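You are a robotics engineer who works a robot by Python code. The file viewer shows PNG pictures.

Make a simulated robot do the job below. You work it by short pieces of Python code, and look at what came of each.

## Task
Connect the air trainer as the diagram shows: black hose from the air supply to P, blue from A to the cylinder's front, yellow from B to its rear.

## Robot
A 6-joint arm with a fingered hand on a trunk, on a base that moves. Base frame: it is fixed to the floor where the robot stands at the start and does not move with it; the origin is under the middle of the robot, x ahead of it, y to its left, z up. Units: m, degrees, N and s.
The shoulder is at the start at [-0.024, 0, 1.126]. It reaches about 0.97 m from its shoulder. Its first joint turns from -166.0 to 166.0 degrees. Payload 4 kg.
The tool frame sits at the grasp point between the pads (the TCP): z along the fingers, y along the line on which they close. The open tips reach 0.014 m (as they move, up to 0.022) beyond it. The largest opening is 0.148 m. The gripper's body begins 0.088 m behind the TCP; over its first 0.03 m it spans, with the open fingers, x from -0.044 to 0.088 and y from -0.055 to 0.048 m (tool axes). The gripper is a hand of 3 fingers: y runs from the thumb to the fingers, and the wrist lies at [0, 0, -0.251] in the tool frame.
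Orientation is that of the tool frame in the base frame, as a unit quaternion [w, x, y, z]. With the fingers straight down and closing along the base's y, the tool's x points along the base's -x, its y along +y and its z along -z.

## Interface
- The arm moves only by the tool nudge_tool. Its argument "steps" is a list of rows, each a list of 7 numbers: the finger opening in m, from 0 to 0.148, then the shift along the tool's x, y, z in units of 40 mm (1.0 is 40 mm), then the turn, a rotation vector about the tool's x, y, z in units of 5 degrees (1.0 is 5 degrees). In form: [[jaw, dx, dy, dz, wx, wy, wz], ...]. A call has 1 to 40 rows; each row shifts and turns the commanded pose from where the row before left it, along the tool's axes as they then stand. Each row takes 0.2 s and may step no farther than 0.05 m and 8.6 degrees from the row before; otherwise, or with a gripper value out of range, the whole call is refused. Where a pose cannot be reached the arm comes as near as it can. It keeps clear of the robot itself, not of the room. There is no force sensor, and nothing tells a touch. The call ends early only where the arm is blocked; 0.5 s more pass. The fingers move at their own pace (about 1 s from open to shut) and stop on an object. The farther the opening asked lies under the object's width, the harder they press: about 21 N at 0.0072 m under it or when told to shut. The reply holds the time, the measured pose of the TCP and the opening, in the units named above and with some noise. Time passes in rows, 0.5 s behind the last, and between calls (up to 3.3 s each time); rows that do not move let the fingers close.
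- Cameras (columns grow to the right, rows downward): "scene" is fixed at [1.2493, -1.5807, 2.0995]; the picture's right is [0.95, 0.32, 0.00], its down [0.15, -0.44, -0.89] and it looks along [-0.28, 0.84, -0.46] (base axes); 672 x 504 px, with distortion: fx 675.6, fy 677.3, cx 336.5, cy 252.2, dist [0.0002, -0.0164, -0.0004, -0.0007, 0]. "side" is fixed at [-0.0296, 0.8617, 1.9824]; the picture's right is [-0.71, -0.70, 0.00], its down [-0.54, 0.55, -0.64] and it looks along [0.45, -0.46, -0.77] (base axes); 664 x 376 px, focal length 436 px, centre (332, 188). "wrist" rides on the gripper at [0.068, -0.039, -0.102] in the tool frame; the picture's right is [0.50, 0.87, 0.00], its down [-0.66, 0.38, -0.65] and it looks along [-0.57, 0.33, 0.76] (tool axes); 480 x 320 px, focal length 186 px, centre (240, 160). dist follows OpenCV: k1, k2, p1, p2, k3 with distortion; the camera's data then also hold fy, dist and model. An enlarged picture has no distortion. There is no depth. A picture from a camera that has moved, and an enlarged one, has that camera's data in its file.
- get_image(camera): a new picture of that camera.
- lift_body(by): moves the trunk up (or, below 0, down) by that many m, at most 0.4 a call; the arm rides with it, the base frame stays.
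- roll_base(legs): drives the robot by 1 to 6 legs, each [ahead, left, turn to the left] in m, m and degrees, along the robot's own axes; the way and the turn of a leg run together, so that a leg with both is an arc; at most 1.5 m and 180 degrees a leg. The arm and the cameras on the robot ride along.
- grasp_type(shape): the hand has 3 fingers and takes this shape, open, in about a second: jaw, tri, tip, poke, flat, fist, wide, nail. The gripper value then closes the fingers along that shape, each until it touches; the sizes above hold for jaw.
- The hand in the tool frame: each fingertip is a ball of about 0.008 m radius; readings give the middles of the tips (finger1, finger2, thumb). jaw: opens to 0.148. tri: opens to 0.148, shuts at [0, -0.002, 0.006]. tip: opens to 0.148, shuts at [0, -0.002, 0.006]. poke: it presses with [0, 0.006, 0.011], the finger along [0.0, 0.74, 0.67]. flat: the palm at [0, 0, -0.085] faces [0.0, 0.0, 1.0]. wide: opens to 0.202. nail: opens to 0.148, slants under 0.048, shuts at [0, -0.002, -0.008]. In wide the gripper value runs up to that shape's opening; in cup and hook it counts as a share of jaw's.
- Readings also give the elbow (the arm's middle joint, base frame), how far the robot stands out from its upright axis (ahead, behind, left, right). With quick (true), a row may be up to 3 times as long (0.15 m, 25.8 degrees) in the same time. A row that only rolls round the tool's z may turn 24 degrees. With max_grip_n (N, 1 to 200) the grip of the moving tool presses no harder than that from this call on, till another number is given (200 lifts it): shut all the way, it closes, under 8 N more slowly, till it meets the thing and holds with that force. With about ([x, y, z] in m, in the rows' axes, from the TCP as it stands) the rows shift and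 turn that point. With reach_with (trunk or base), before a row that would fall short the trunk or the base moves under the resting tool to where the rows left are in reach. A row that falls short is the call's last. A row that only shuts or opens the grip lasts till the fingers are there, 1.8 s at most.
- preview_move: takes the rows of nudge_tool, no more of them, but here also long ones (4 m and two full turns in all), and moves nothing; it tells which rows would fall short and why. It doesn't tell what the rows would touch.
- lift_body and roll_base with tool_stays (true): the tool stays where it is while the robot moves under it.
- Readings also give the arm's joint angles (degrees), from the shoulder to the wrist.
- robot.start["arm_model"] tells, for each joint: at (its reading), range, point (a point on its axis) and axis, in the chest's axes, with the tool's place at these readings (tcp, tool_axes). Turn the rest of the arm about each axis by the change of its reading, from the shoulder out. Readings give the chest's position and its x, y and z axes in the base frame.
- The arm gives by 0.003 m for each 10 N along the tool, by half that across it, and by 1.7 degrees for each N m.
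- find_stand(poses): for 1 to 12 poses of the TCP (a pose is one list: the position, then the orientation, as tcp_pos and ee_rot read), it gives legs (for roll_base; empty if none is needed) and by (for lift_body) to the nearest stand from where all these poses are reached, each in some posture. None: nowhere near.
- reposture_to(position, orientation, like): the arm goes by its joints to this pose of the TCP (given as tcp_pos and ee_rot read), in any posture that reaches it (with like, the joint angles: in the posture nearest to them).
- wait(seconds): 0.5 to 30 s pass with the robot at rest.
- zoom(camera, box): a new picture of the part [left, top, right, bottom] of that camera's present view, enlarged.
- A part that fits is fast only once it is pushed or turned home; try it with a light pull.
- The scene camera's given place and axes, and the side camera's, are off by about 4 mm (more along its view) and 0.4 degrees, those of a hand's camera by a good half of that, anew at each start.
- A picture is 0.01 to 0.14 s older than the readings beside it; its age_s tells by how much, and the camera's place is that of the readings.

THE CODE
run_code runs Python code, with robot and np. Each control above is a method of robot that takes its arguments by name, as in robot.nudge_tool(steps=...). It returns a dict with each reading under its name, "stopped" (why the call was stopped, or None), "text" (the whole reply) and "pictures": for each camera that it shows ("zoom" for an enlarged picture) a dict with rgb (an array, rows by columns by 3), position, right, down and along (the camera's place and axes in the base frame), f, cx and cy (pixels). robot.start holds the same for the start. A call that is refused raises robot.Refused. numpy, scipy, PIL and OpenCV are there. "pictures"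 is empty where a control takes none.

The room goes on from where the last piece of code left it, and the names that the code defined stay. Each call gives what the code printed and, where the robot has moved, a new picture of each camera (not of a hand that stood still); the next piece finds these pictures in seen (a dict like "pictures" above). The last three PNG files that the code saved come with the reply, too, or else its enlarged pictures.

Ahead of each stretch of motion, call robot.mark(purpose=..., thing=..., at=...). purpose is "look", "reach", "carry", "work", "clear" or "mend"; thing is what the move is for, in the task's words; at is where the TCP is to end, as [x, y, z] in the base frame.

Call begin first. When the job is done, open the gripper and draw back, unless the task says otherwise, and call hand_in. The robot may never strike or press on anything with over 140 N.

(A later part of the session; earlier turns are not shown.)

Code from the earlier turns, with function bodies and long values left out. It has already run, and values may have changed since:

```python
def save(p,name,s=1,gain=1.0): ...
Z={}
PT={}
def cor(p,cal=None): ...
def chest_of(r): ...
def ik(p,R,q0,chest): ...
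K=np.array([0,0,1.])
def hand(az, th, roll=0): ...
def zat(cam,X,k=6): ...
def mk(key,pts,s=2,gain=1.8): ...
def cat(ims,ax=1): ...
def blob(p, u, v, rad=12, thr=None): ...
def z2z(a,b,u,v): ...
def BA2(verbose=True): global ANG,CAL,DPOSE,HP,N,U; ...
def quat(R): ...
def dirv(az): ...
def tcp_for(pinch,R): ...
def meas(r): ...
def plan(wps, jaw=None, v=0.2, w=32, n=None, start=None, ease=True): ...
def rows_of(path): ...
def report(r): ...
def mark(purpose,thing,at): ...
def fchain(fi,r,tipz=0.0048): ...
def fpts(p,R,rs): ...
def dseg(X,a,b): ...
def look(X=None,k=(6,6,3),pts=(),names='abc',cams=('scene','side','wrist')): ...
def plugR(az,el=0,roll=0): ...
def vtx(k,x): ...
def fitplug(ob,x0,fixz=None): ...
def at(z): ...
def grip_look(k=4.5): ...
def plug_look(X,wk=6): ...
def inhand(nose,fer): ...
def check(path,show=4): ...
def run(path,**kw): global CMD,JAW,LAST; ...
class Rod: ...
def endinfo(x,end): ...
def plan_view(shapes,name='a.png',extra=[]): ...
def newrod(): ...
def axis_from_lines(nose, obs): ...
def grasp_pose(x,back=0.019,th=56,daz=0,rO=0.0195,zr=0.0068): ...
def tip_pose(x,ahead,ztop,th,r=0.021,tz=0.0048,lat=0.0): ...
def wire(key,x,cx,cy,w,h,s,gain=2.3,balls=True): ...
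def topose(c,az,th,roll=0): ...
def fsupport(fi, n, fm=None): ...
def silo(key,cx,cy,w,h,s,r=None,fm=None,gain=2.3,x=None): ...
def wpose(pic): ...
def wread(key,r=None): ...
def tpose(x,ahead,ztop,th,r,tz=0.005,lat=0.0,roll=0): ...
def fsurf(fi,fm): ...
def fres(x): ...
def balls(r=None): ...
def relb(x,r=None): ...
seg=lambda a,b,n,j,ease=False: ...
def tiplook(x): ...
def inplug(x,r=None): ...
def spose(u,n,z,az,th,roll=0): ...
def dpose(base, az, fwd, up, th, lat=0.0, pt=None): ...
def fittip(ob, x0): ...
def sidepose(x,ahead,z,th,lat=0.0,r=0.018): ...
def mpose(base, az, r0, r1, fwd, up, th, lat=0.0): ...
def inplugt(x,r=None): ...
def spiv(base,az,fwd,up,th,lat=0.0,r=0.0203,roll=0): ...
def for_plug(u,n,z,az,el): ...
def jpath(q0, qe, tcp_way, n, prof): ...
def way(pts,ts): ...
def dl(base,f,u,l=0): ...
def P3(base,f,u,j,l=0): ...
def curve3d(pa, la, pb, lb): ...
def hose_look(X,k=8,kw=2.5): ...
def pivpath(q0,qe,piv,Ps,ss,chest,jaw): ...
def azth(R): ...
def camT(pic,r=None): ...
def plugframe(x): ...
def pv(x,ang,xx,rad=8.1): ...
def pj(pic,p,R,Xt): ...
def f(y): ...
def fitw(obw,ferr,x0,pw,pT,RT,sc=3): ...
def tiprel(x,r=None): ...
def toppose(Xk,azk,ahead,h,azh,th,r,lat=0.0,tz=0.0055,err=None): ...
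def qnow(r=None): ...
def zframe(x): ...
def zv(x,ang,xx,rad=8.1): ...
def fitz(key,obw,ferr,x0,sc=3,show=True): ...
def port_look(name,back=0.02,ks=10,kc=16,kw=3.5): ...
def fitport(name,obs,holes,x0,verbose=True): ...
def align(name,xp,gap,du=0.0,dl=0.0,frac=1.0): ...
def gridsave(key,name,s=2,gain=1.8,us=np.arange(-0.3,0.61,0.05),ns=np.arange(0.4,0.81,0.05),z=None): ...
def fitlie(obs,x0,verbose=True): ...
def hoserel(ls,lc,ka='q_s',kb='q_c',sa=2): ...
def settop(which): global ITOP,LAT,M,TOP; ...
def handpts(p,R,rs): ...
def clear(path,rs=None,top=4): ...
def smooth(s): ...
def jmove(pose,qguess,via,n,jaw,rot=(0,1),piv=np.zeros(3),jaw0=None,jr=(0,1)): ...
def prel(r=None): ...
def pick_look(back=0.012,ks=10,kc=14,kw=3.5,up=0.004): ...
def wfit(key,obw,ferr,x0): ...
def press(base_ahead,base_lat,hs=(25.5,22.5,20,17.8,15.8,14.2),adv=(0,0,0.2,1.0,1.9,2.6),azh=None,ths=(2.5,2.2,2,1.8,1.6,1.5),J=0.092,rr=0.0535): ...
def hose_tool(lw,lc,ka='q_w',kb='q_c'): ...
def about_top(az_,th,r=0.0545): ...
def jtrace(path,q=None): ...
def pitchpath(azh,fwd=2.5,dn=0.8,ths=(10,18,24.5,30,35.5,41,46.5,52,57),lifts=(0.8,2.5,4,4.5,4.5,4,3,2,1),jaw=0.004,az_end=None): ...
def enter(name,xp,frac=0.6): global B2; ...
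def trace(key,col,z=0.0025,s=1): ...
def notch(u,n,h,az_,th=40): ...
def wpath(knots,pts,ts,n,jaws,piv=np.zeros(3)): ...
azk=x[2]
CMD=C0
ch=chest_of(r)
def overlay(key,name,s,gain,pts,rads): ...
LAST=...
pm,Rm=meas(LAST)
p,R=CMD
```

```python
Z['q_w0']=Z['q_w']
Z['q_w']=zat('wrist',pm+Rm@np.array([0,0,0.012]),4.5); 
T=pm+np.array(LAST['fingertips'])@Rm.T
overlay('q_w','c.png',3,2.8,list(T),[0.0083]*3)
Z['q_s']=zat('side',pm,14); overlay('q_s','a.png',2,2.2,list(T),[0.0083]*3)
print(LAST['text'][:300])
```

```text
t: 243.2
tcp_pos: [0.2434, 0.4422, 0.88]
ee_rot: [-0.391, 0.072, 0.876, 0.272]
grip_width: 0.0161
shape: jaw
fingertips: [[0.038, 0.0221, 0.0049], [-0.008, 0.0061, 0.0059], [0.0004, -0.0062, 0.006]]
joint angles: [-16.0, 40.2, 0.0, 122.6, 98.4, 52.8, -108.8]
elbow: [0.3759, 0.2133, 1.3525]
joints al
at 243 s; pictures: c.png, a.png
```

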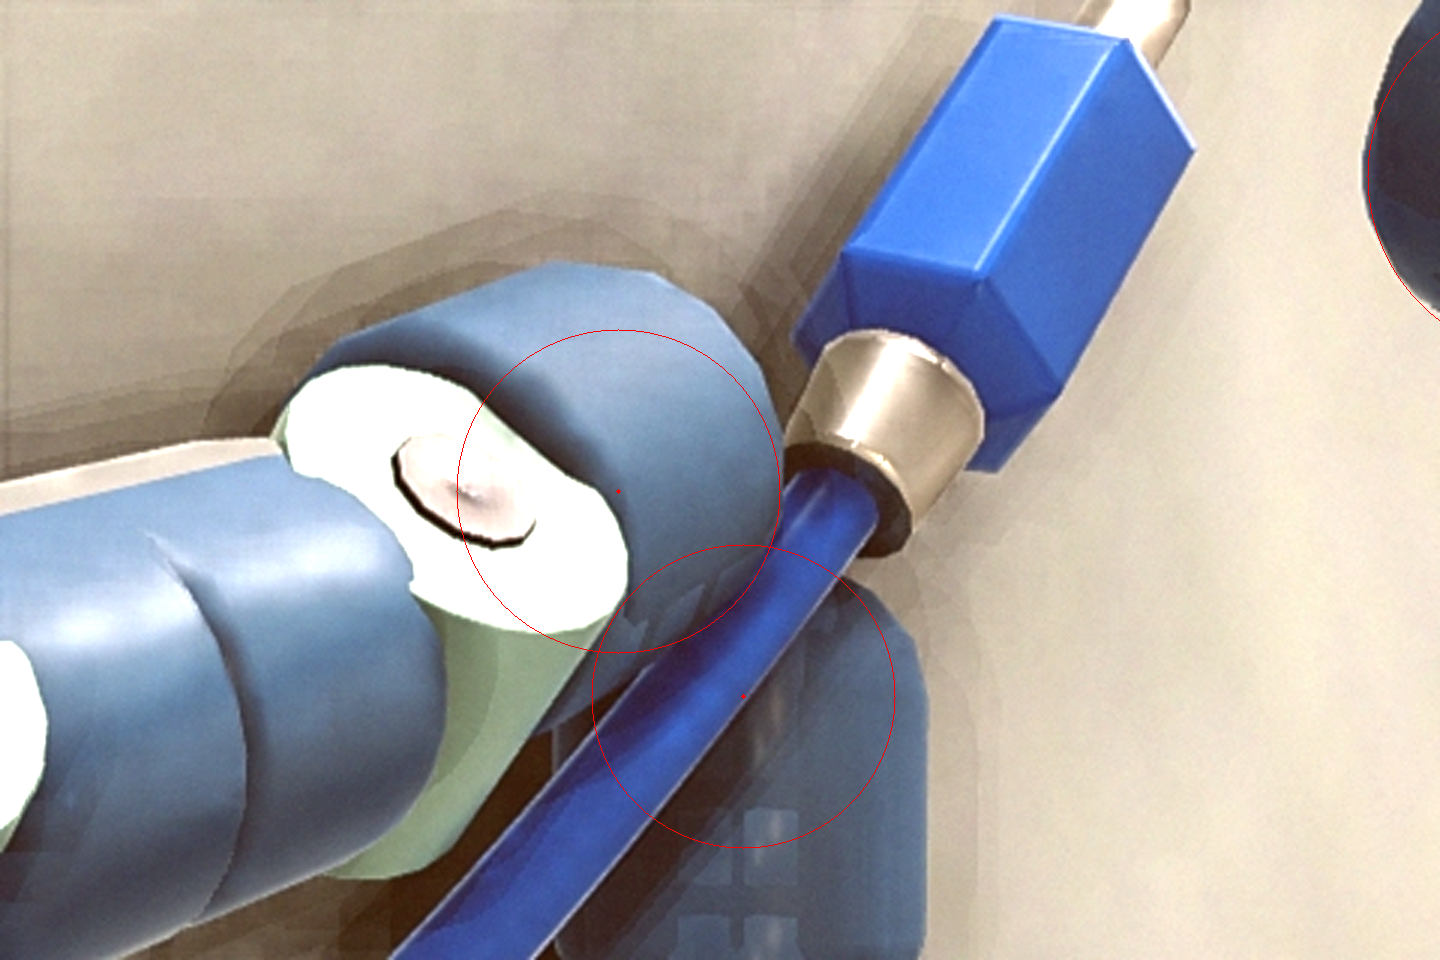

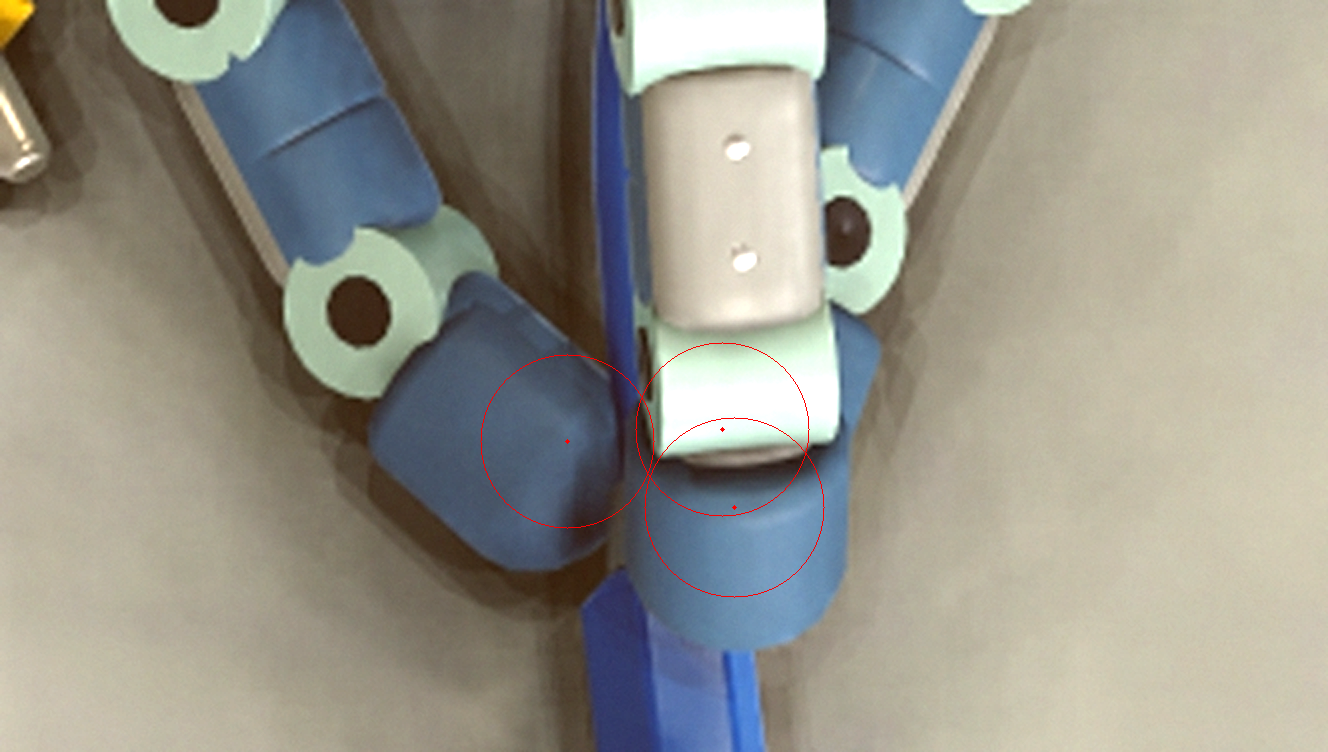

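```python
p,R=CMD
mark('mend','blue hose',p)
r=run([(p,R,0.0072)]*3,max_grip_n=1)
```

```text
t 244.3 stopped None tcp [-96.0307 495.5426 880.    ] err mm [-0.479  -0.6784 -1.4347] err deg [ 0.11 -0.09  0.01]
 grip 0.0129 tips(top,lat,z) [[44.0, 0.1, 4.9], [-4.3, 9.6, 6.8], [-2.8, -5.0, 7.0]] q [-16.0, 40.2, 0.0, 122.6, 98.4, 52.8, -108.8]
at 244 s; pictures: scene, wrist, side
```

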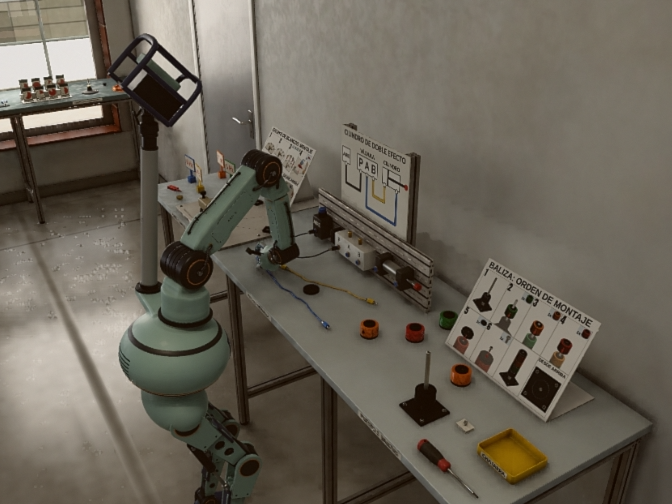

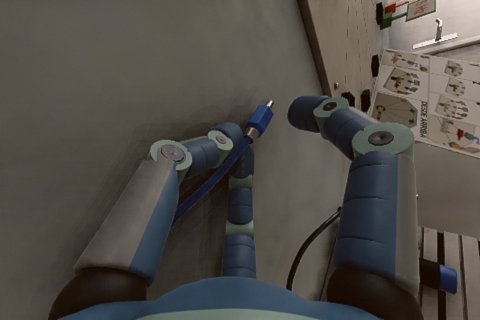

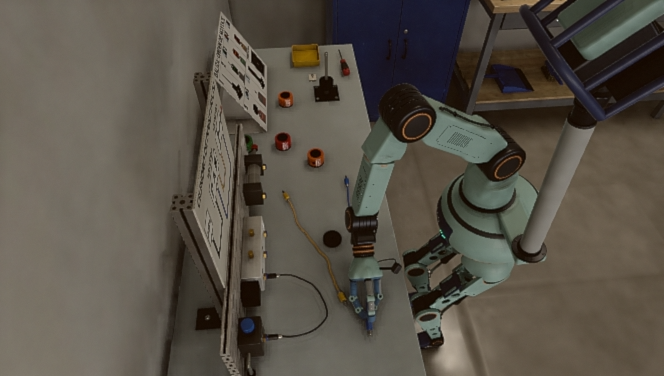

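```python
r=robot.wait(seconds=1.5); LAST=r; report(r)
```

```text
t 245.8 stopped None tcp [-96.0307 495.5426 880.    ] err mm [-0.479  -0.6784 -1.4347] err deg [ 0.11 -0.09  0.01]
 grip 0.0128 tips(top,lat,z) [[44.0, 0.1, 4.9], [-4.3, 9.6, 6.8], [-2.8, -5.0, 7.0]] q [-16.0, 40.2, 0.0, 122.6, 98.4, 52.8, -108.8]
at 246 s; pictures: scene, wrist, side
```

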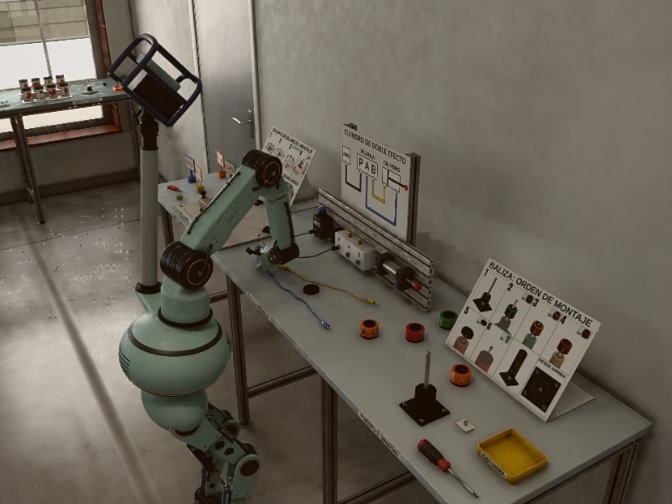

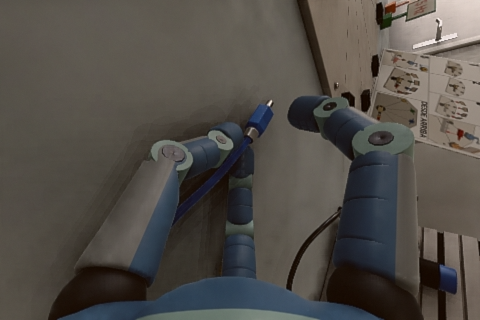

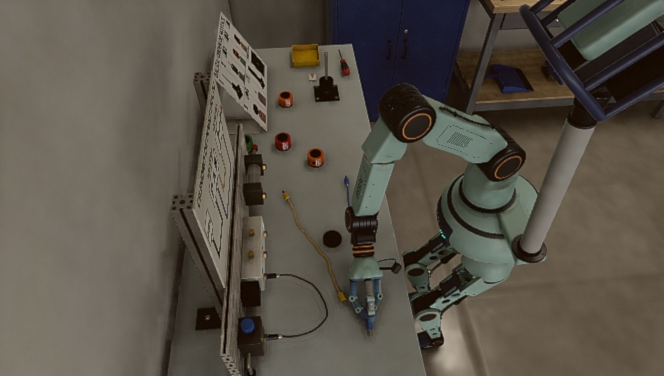

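```python
p,R=CMD
r=run([(p,R,0.002)]*4,max_grip_n=5)
Z['q_w']=zat('wrist',pm+Rm@np.array([0,0,0.0]),2.6); save(Z['q_w'],'c.png',3,2.8)
```

```text
t 246.8 stopped None tcp [-95.9539 495.6066 880.    ] err mm [-0.4021 -0.6143 -1.4347] err deg [ 0.11 -0.09  0.01]
 grip 0.0076 tips(top,lat,z) [[39.3, -0.3, 5.6], [-2.8, 10.2, 6.1], [-1.2, -3.3, 8.2]] q [-16.0, 40.2, 0.0, 122.6, 98.4, 52.8, -108.8]
at 248 s; pictures: scene, wrist, side, c.png
```

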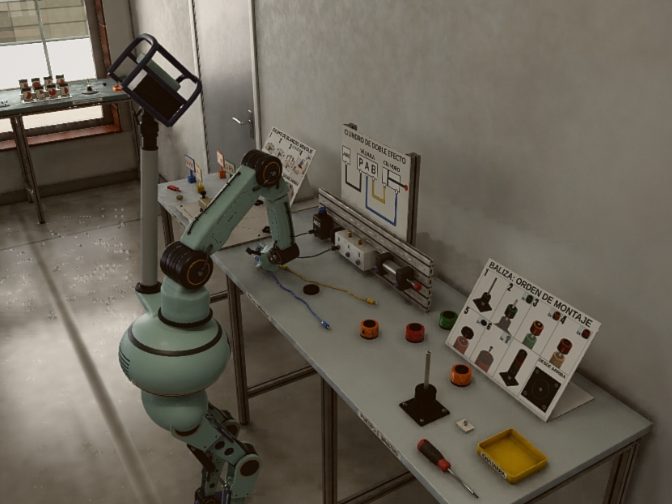

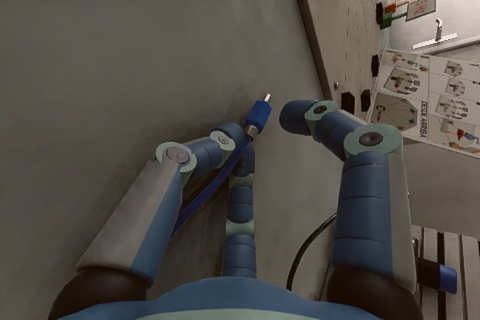

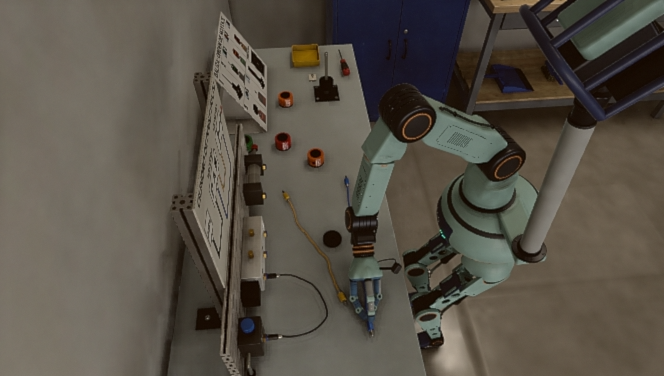

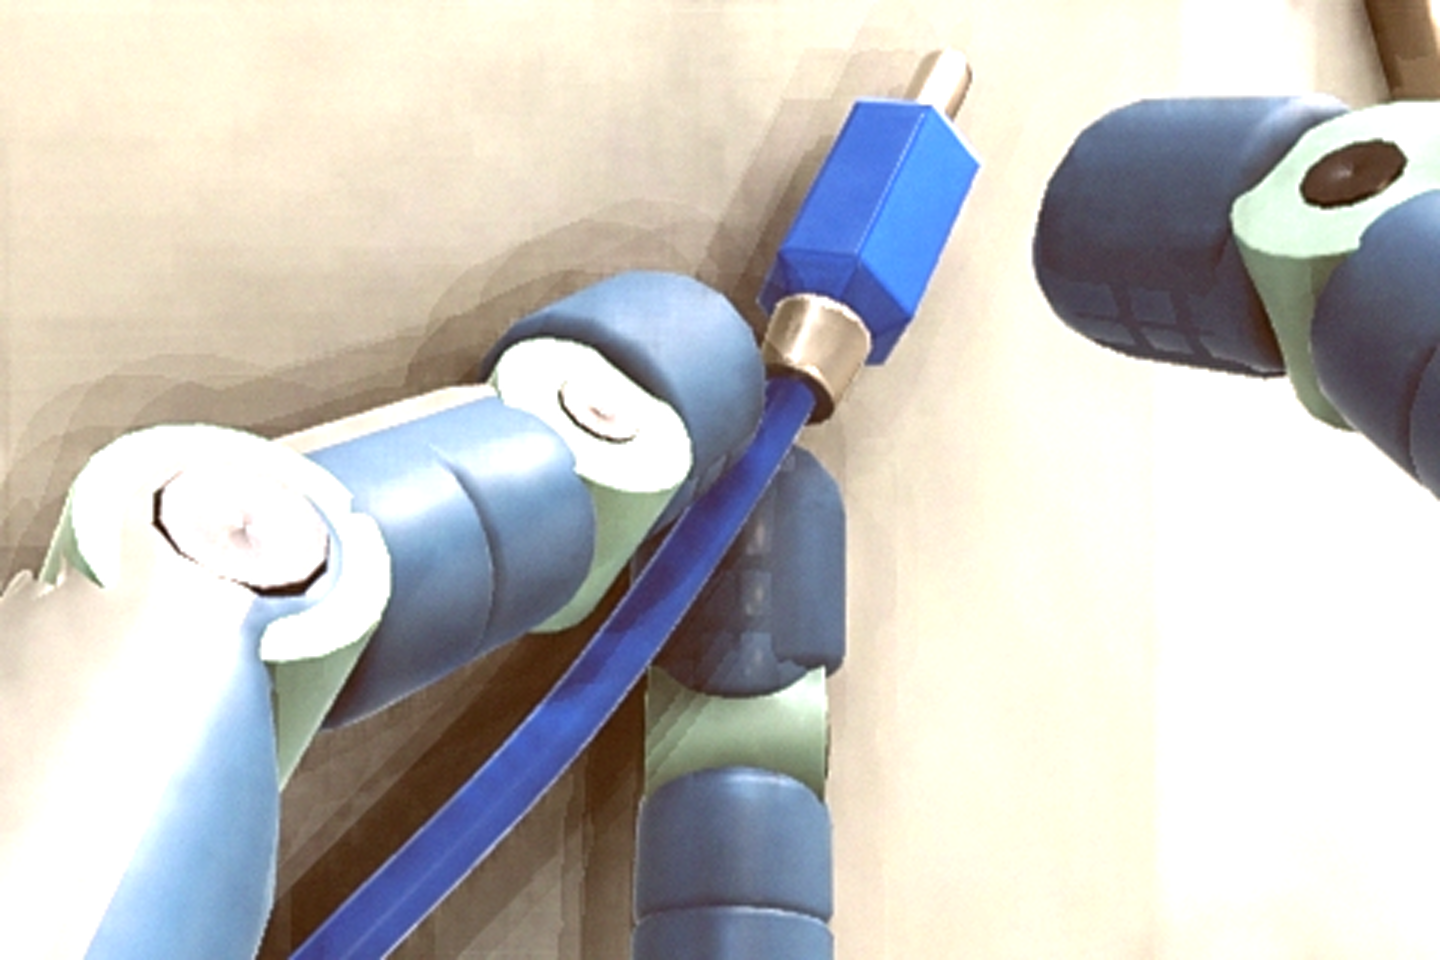

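```python
Z['q_w']=zat('wrist',pm+Rm@np.array([0,0,0.012]),4.0); save(Z['q_w'],'c.png',3,2.2)
Z['q_s']=zat('side',pm,12); save(Z['q_s'],'a.png',2,2.2)
print(robot.preview_move(steps=[[0.002,0,0,0,0,0,0]])['text'])
```

```text
every row is in reach
fingertips at the last pose, as now bent (base frame): [[0.225, 0.459, 0.91], [0.247, 0.452, 0.873], [0.238, 0.443, 0.875]]
at 248 s; pictures: scene, wrist, side, c.png, a.png
```

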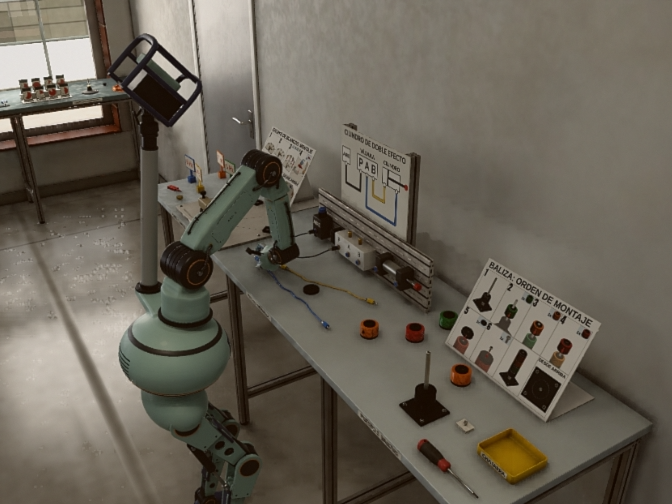

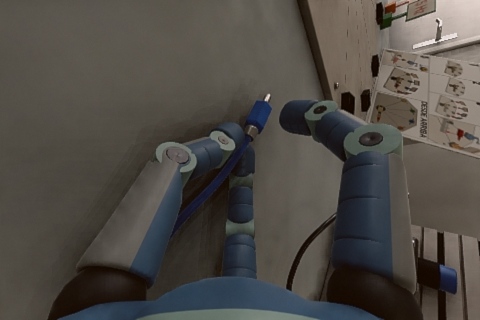

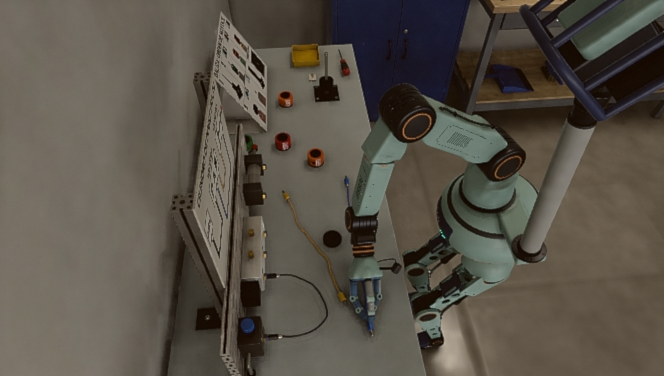

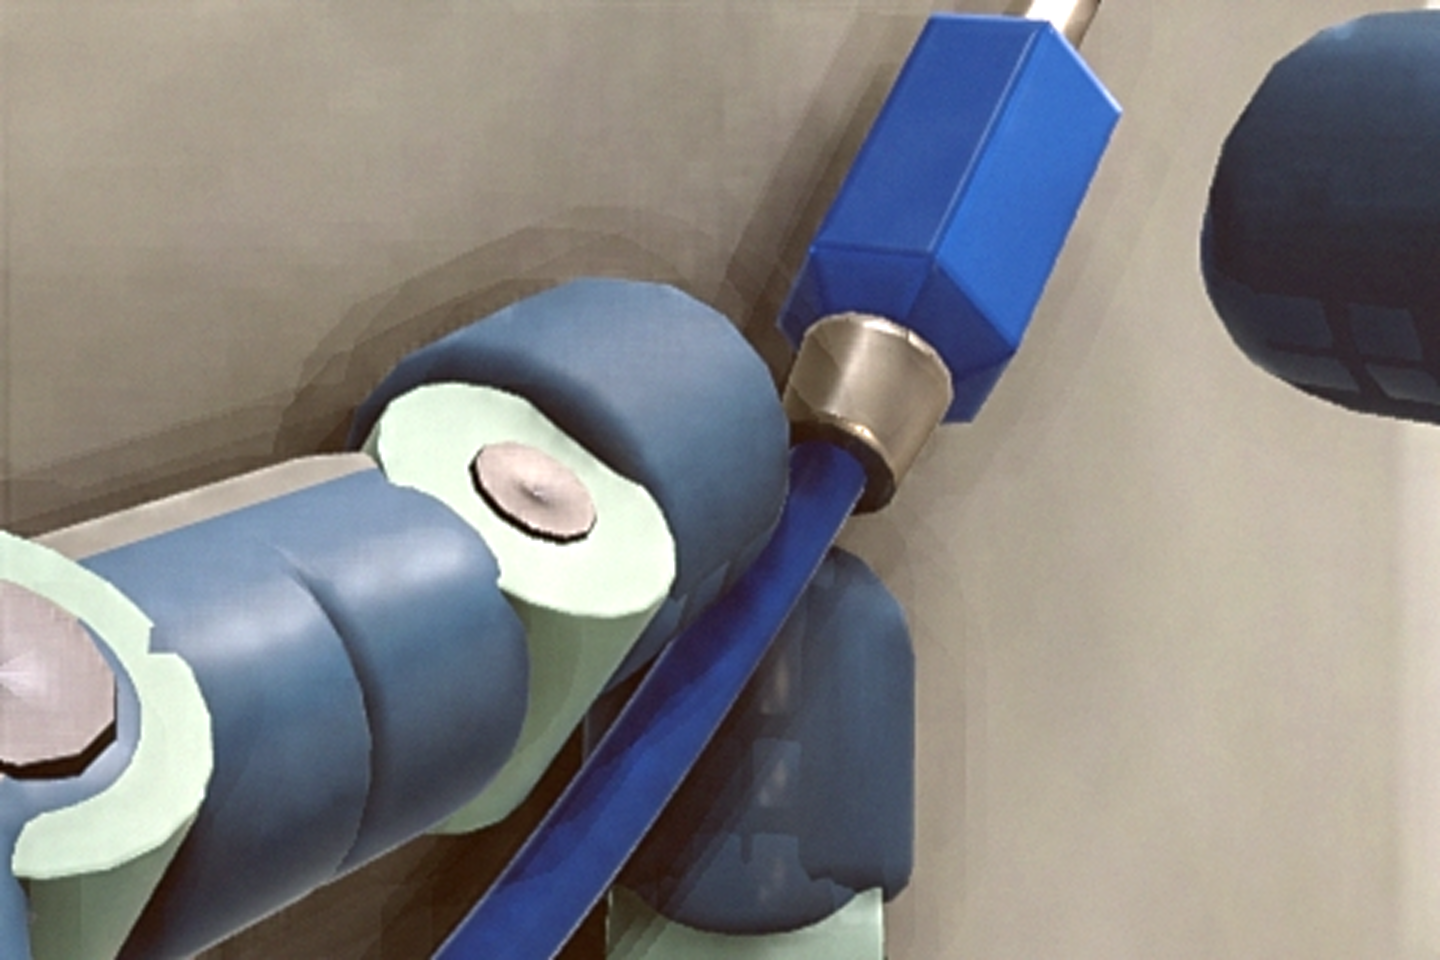

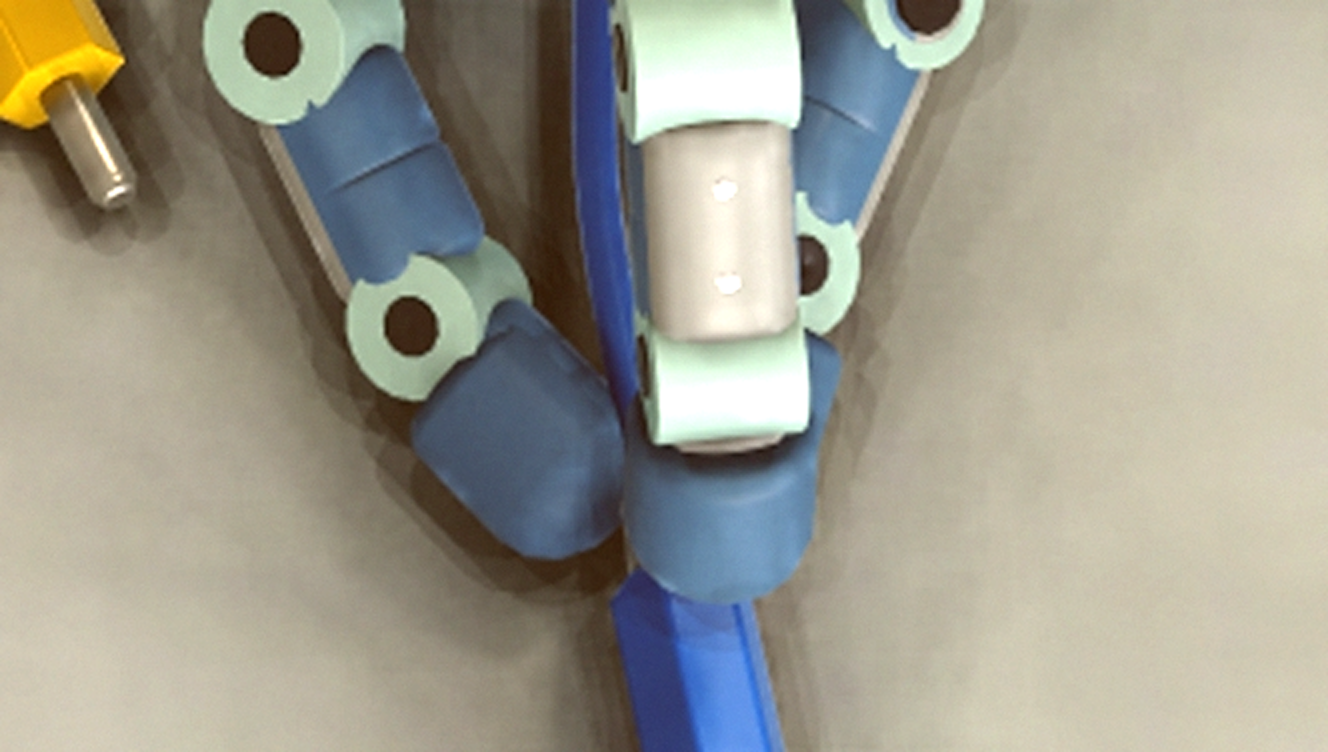

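```python
p,R=CMD
r=run([(p,R,0.0068)]*3,max_grip_n=2)
```

```text
t 248.8 stopped None tcp [-96.0307 495.5426 880.    ] err mm [-0.479  -0.6784 -1.4347] err deg [ 0.11 -0.09  0.01]
 grip 0.0069 tips(top,lat,z) [[10.5, -0.0, 6.1], [-5.4, 9.8, 6.1], [-6.3, -10.7, 5.2]] q [-16.0, 40.2, 0.0, 122.6, 98.4, 52.8, -108.8]
at 249 s; pictures: scene, wrist, side
```

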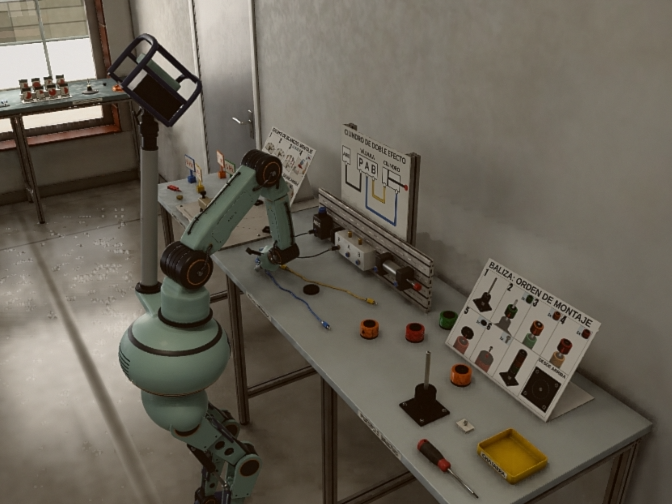

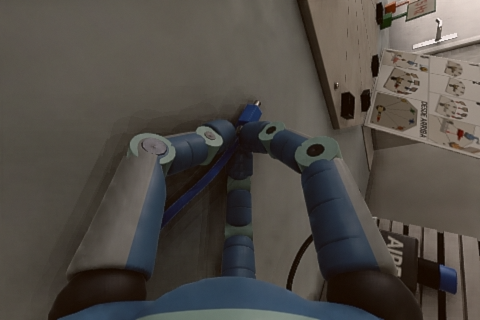

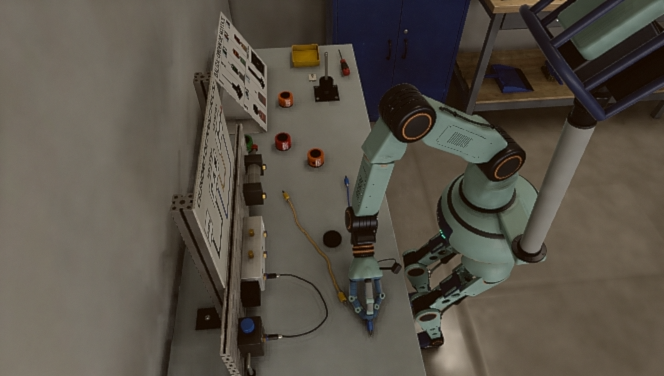

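```python
Z['q_w']=zat('wrist',pm+Rm@np.array([0,0,0.012]),4.0); save(Z['q_w'],'c.png',3,2.6)
Z['q_s']=zat('side',pm,10); save(Z['q_s'],'a.png',2,2.2)
Z['q_c']=zat('scene',pm,14); save(Z['q_c'],'b.png',2,2.2)
```

```text
at 249 s; pictures: c.png, a.png, b.png
```

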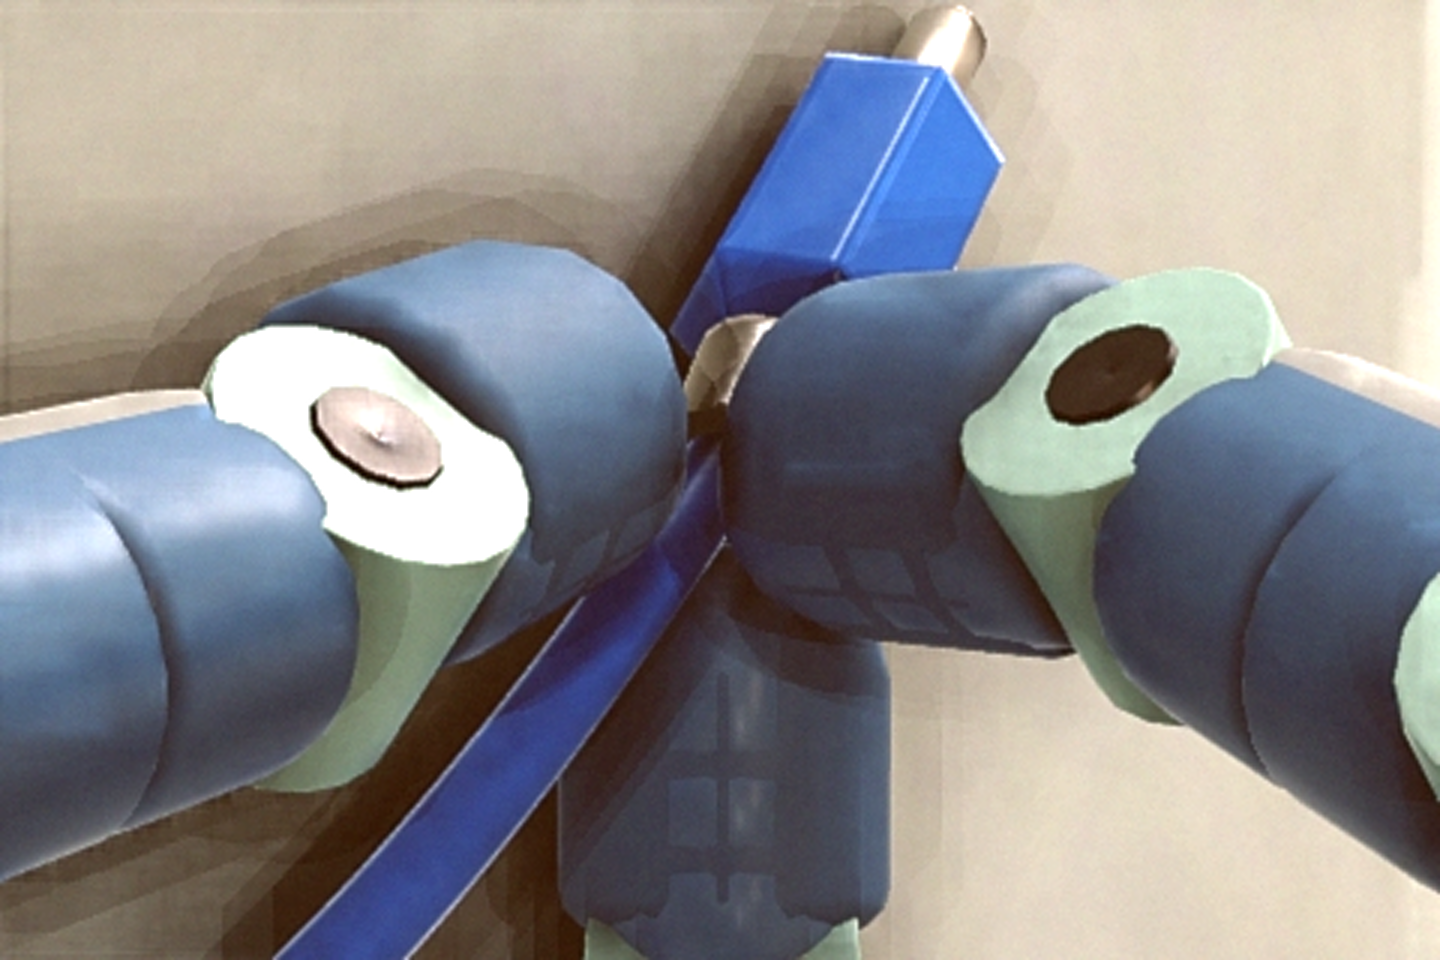

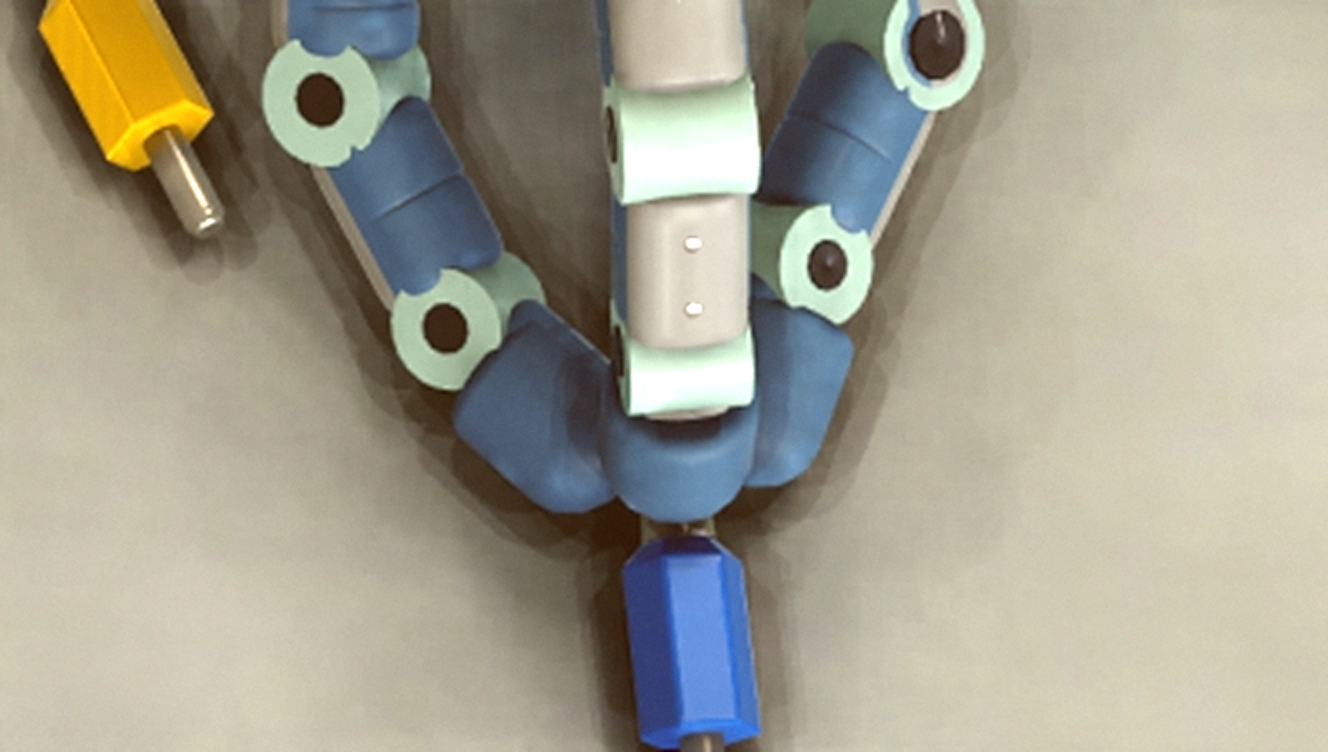

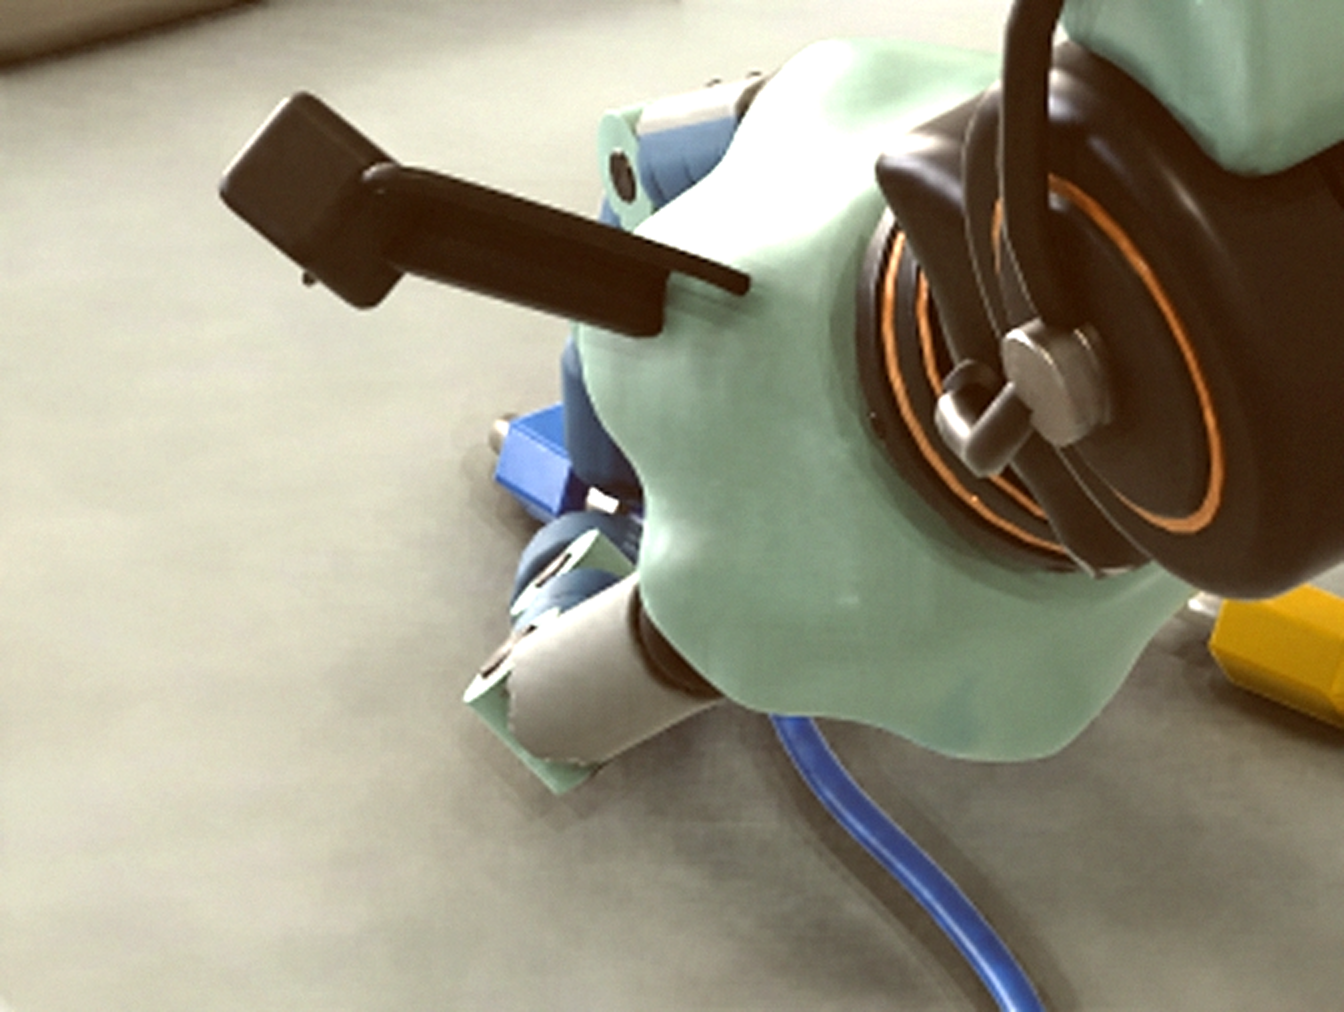

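```python
xz=fitz('q_w',[(90,0,827,55),(30,0,942,66),(-30,0,1004,160),(90,-22,716,250),(30,-22,838,262)],[(14,950,38)],[10,0,38,15,0,0])
a,s,t=zframe(xz); print('ferrule end',np.round(xz[:3]-33*a,1))
tg=(PT['A']-N*0.079+K*0.001,hand(90,74))
for g in ([-15,45,0,119,160,60,-150],[-15,45,0,119,-20,-60,30]):
    print(np.round(ik(*tg,np.array(g,float),ch)[0],1))
for az_ in (85,90,95,100,105):
    print(az_,np.round(ik(tg[0],hand(az_,74),np.array([-15,45,0,119,160,60,-150.]),ch)[0],1))
```

```text
plug in tool [12.9  0.4 44.7 22.4  1.5  5.9] rms 0.76
  tip: along -36.6 radial 12.4
  tip: along -42.4 radial 10.7
  tip: along -44.1 radial 10.4
ferrule end [ 0.4 -0.4 14.1]
[ -22.3   43.6    0.   128.6  202.4   74.3 -123.1]
[-22.2  43.6   0.  128.6  22.3 -74.3  56.9]
85 [ -25.2   43.9    0.   126.9  210.5   73.6 -124.1]
90 [ -22.3   43.6    0.   128.6  202.4   74.3 -123.1]
95 [ -19.1   43.3    0.   129.7  194.1   74.7 -122.4]
100 [ -15.9   43.1    0.   130.4  185.7   74.9 -122. ]
105 [ -12.5   42.9    0.   130.5  177.3   74.7 -121.7]
at 249 s; pictures: none, as the robot has not moved
```

```python
p,R=CMD; d=dirv(azk)
path=[(p+d*0.002,R,0.0068),(p+d*0.0045,R,0.0068),(p+d*0.0055,R,0.0068),(p+d*0.0055,R,0.0),(p+d*0.0055,R,0.0)]
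mark('reach','blue hose',path[-1][0])
r=run(path,max_grip_n=5); pm,Rm=meas(r)
Z['q_w']=zat('wrist',pm+Rm@np.array([0,0,0.012]),4.0); save(Z['q_w'],'c.png',3,2.6)
Z['q_s']=zat('side',pm,10); save(Z['q_s'],'a.png',2,2.2)
```

```text
t 250.9 stopped None tcp [-99.9482 498.5265 880.8   ] err mm [ 1.1035  2.2891 -0.6347] err deg [ 0.13 -0.04 -0.13]
 grip 0.0057 tips(top,lat,z) [[6.5, 0.6, 3.8], [-5.7, 8.5, 6.4], [-5.2, -9.4, 5.4]] q [-16.7, 40.3, 0.0, 122.2, 99.0, 52.6, -108.6]
at 251 s; pictures: scene, wrist, side, c.png, a.png
```

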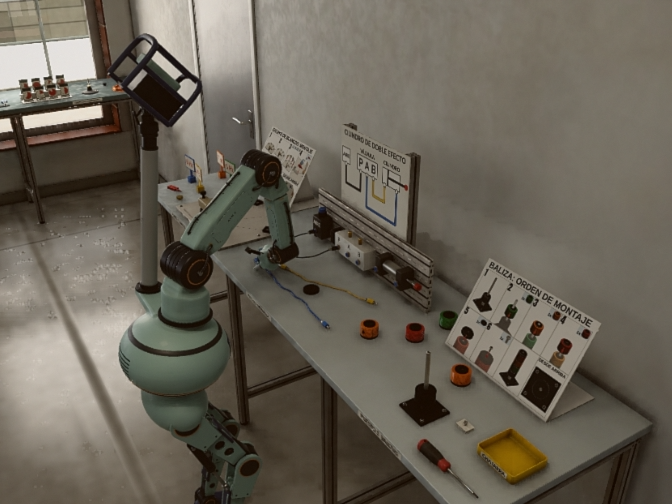

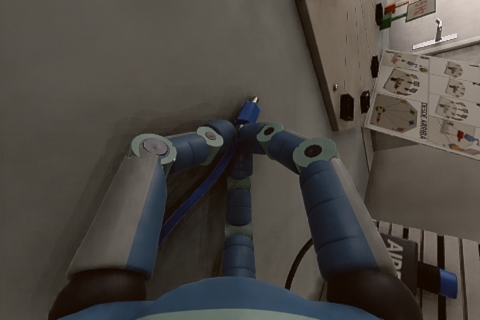

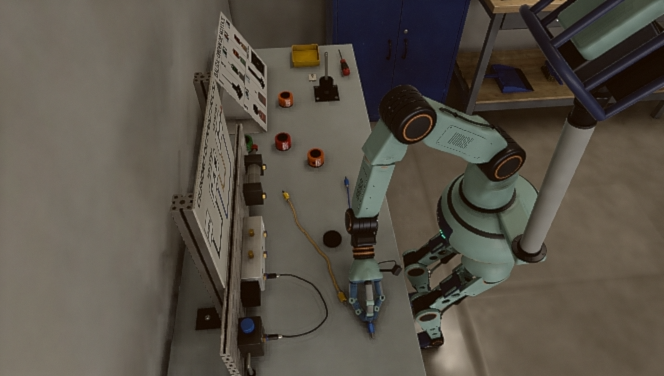

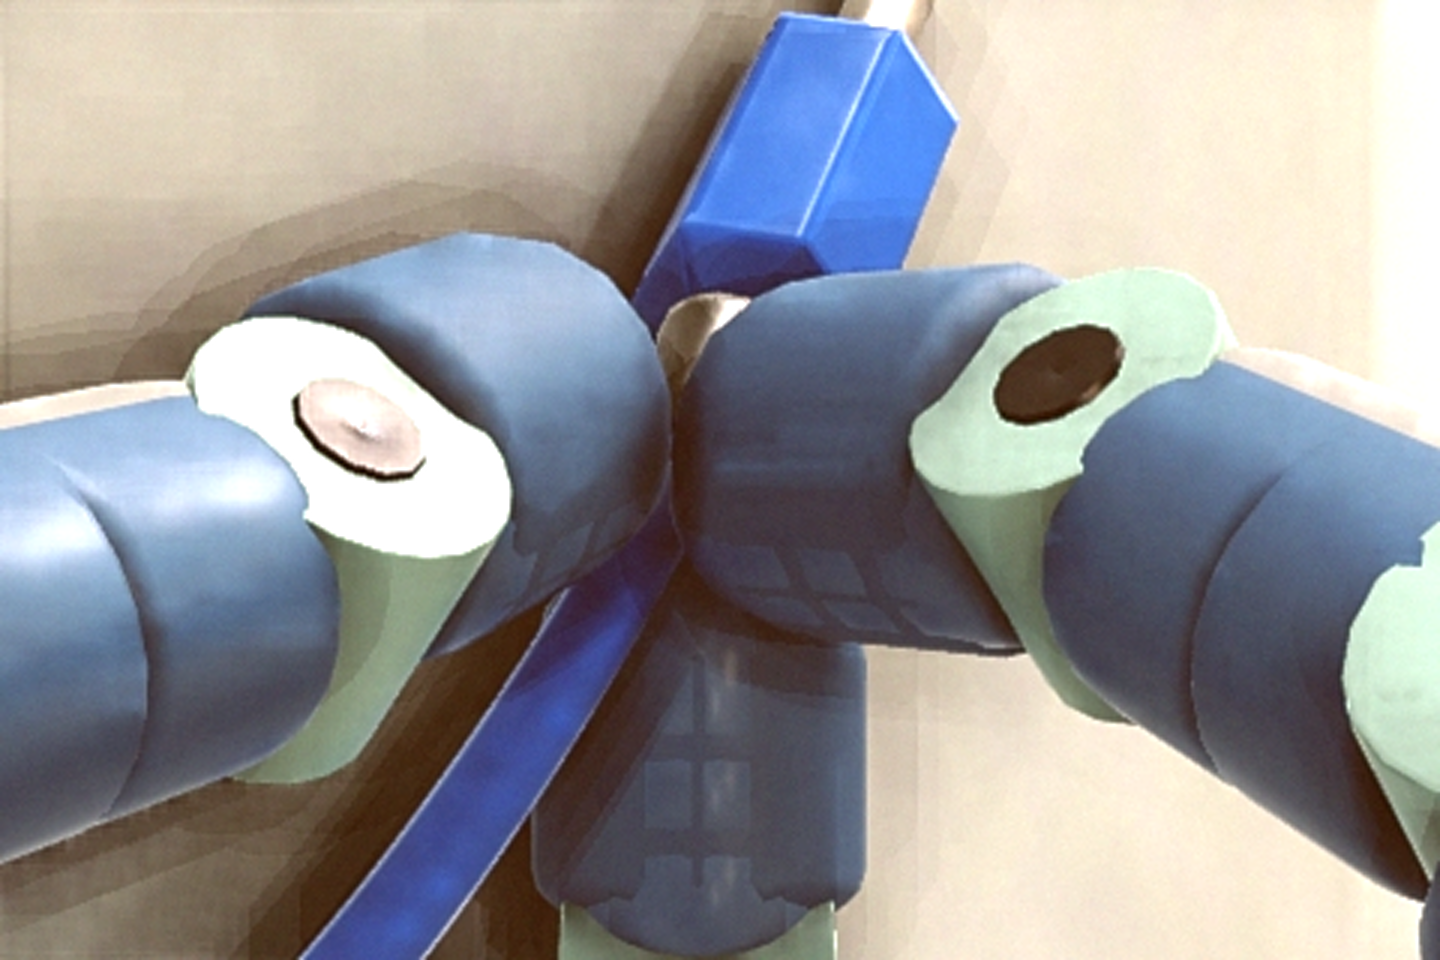

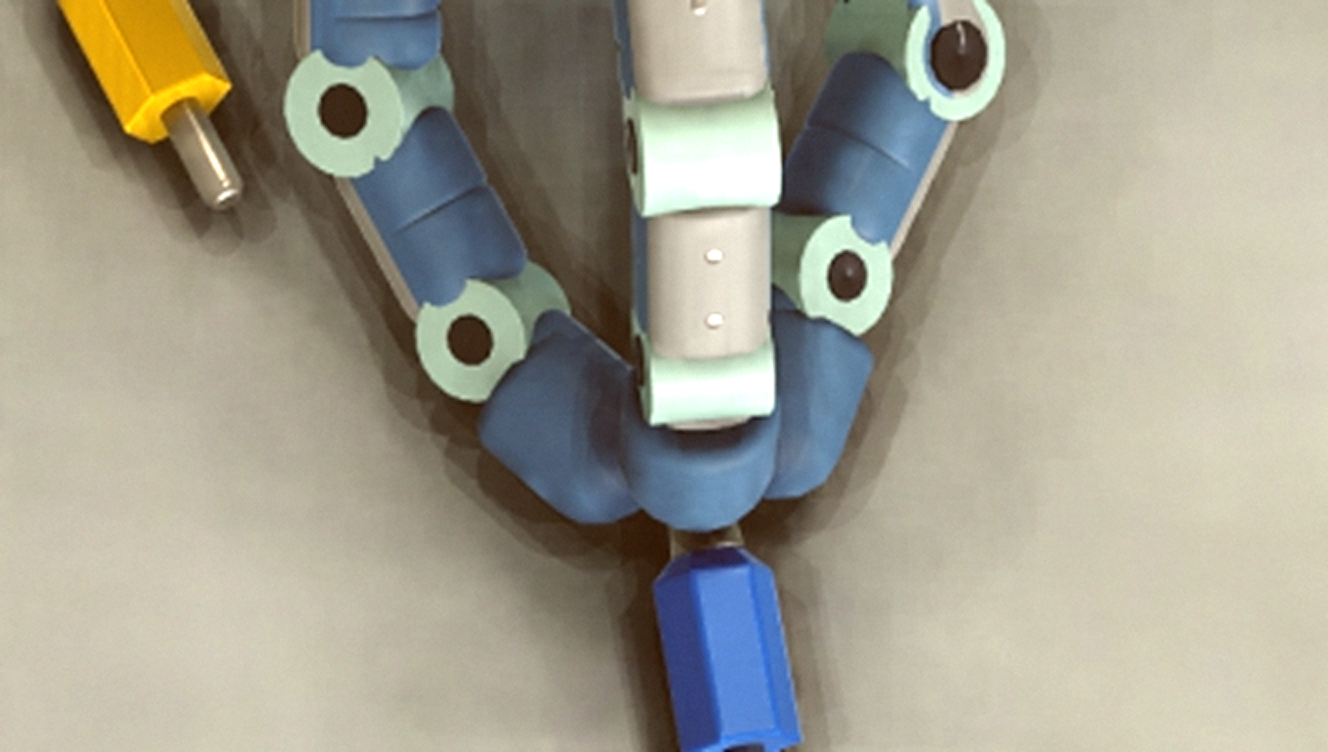

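```python
xz=fitz('q_w',[(90,0,780,15),(30,0,900,28),(-30,0,958,121),(90,-22,683,223),(30,-22,808,237)],[],[10,0,44,20,0,5])
a,s,t=zframe(xz); print('ferrule end',np.round(xz[:3]-33*a,1))
pw=cor(Z['q_w']); pT,RT=wpose(Z['q_w'])
for xx in (-33,-40,-45,-50,-60): print(xx,np.round(pj(pw,pT,RT,zv(xz,0,xx,0))*3),np.round(zv(xz,0,xx,0)*1e3,1))
```

```text
plug in tool [12.4 -2.5 44.2 20.7 -1.7  4.2] rms 0.96
  tip: along -40.0 radial 9.0
  tip: along -42.1 radial 10.4
  tip: along -42.3 radial 8.5
ferrule end [ 0.8 -1.6 13.4]
-33 [703. 436.] [ 0.8 -1.6 13.4]
-40 [667. 518.] [-1.7 -1.4  6.8]
-45 [641. 579.] [-3.5 -1.2  2.1]
-50 [613. 644.] [-5.3 -1.1 -2.5]
-60 [553. 782.] [ -8.8  -0.8 -11.9]
at 251 s; pictures: none, as the robot has not moved
```

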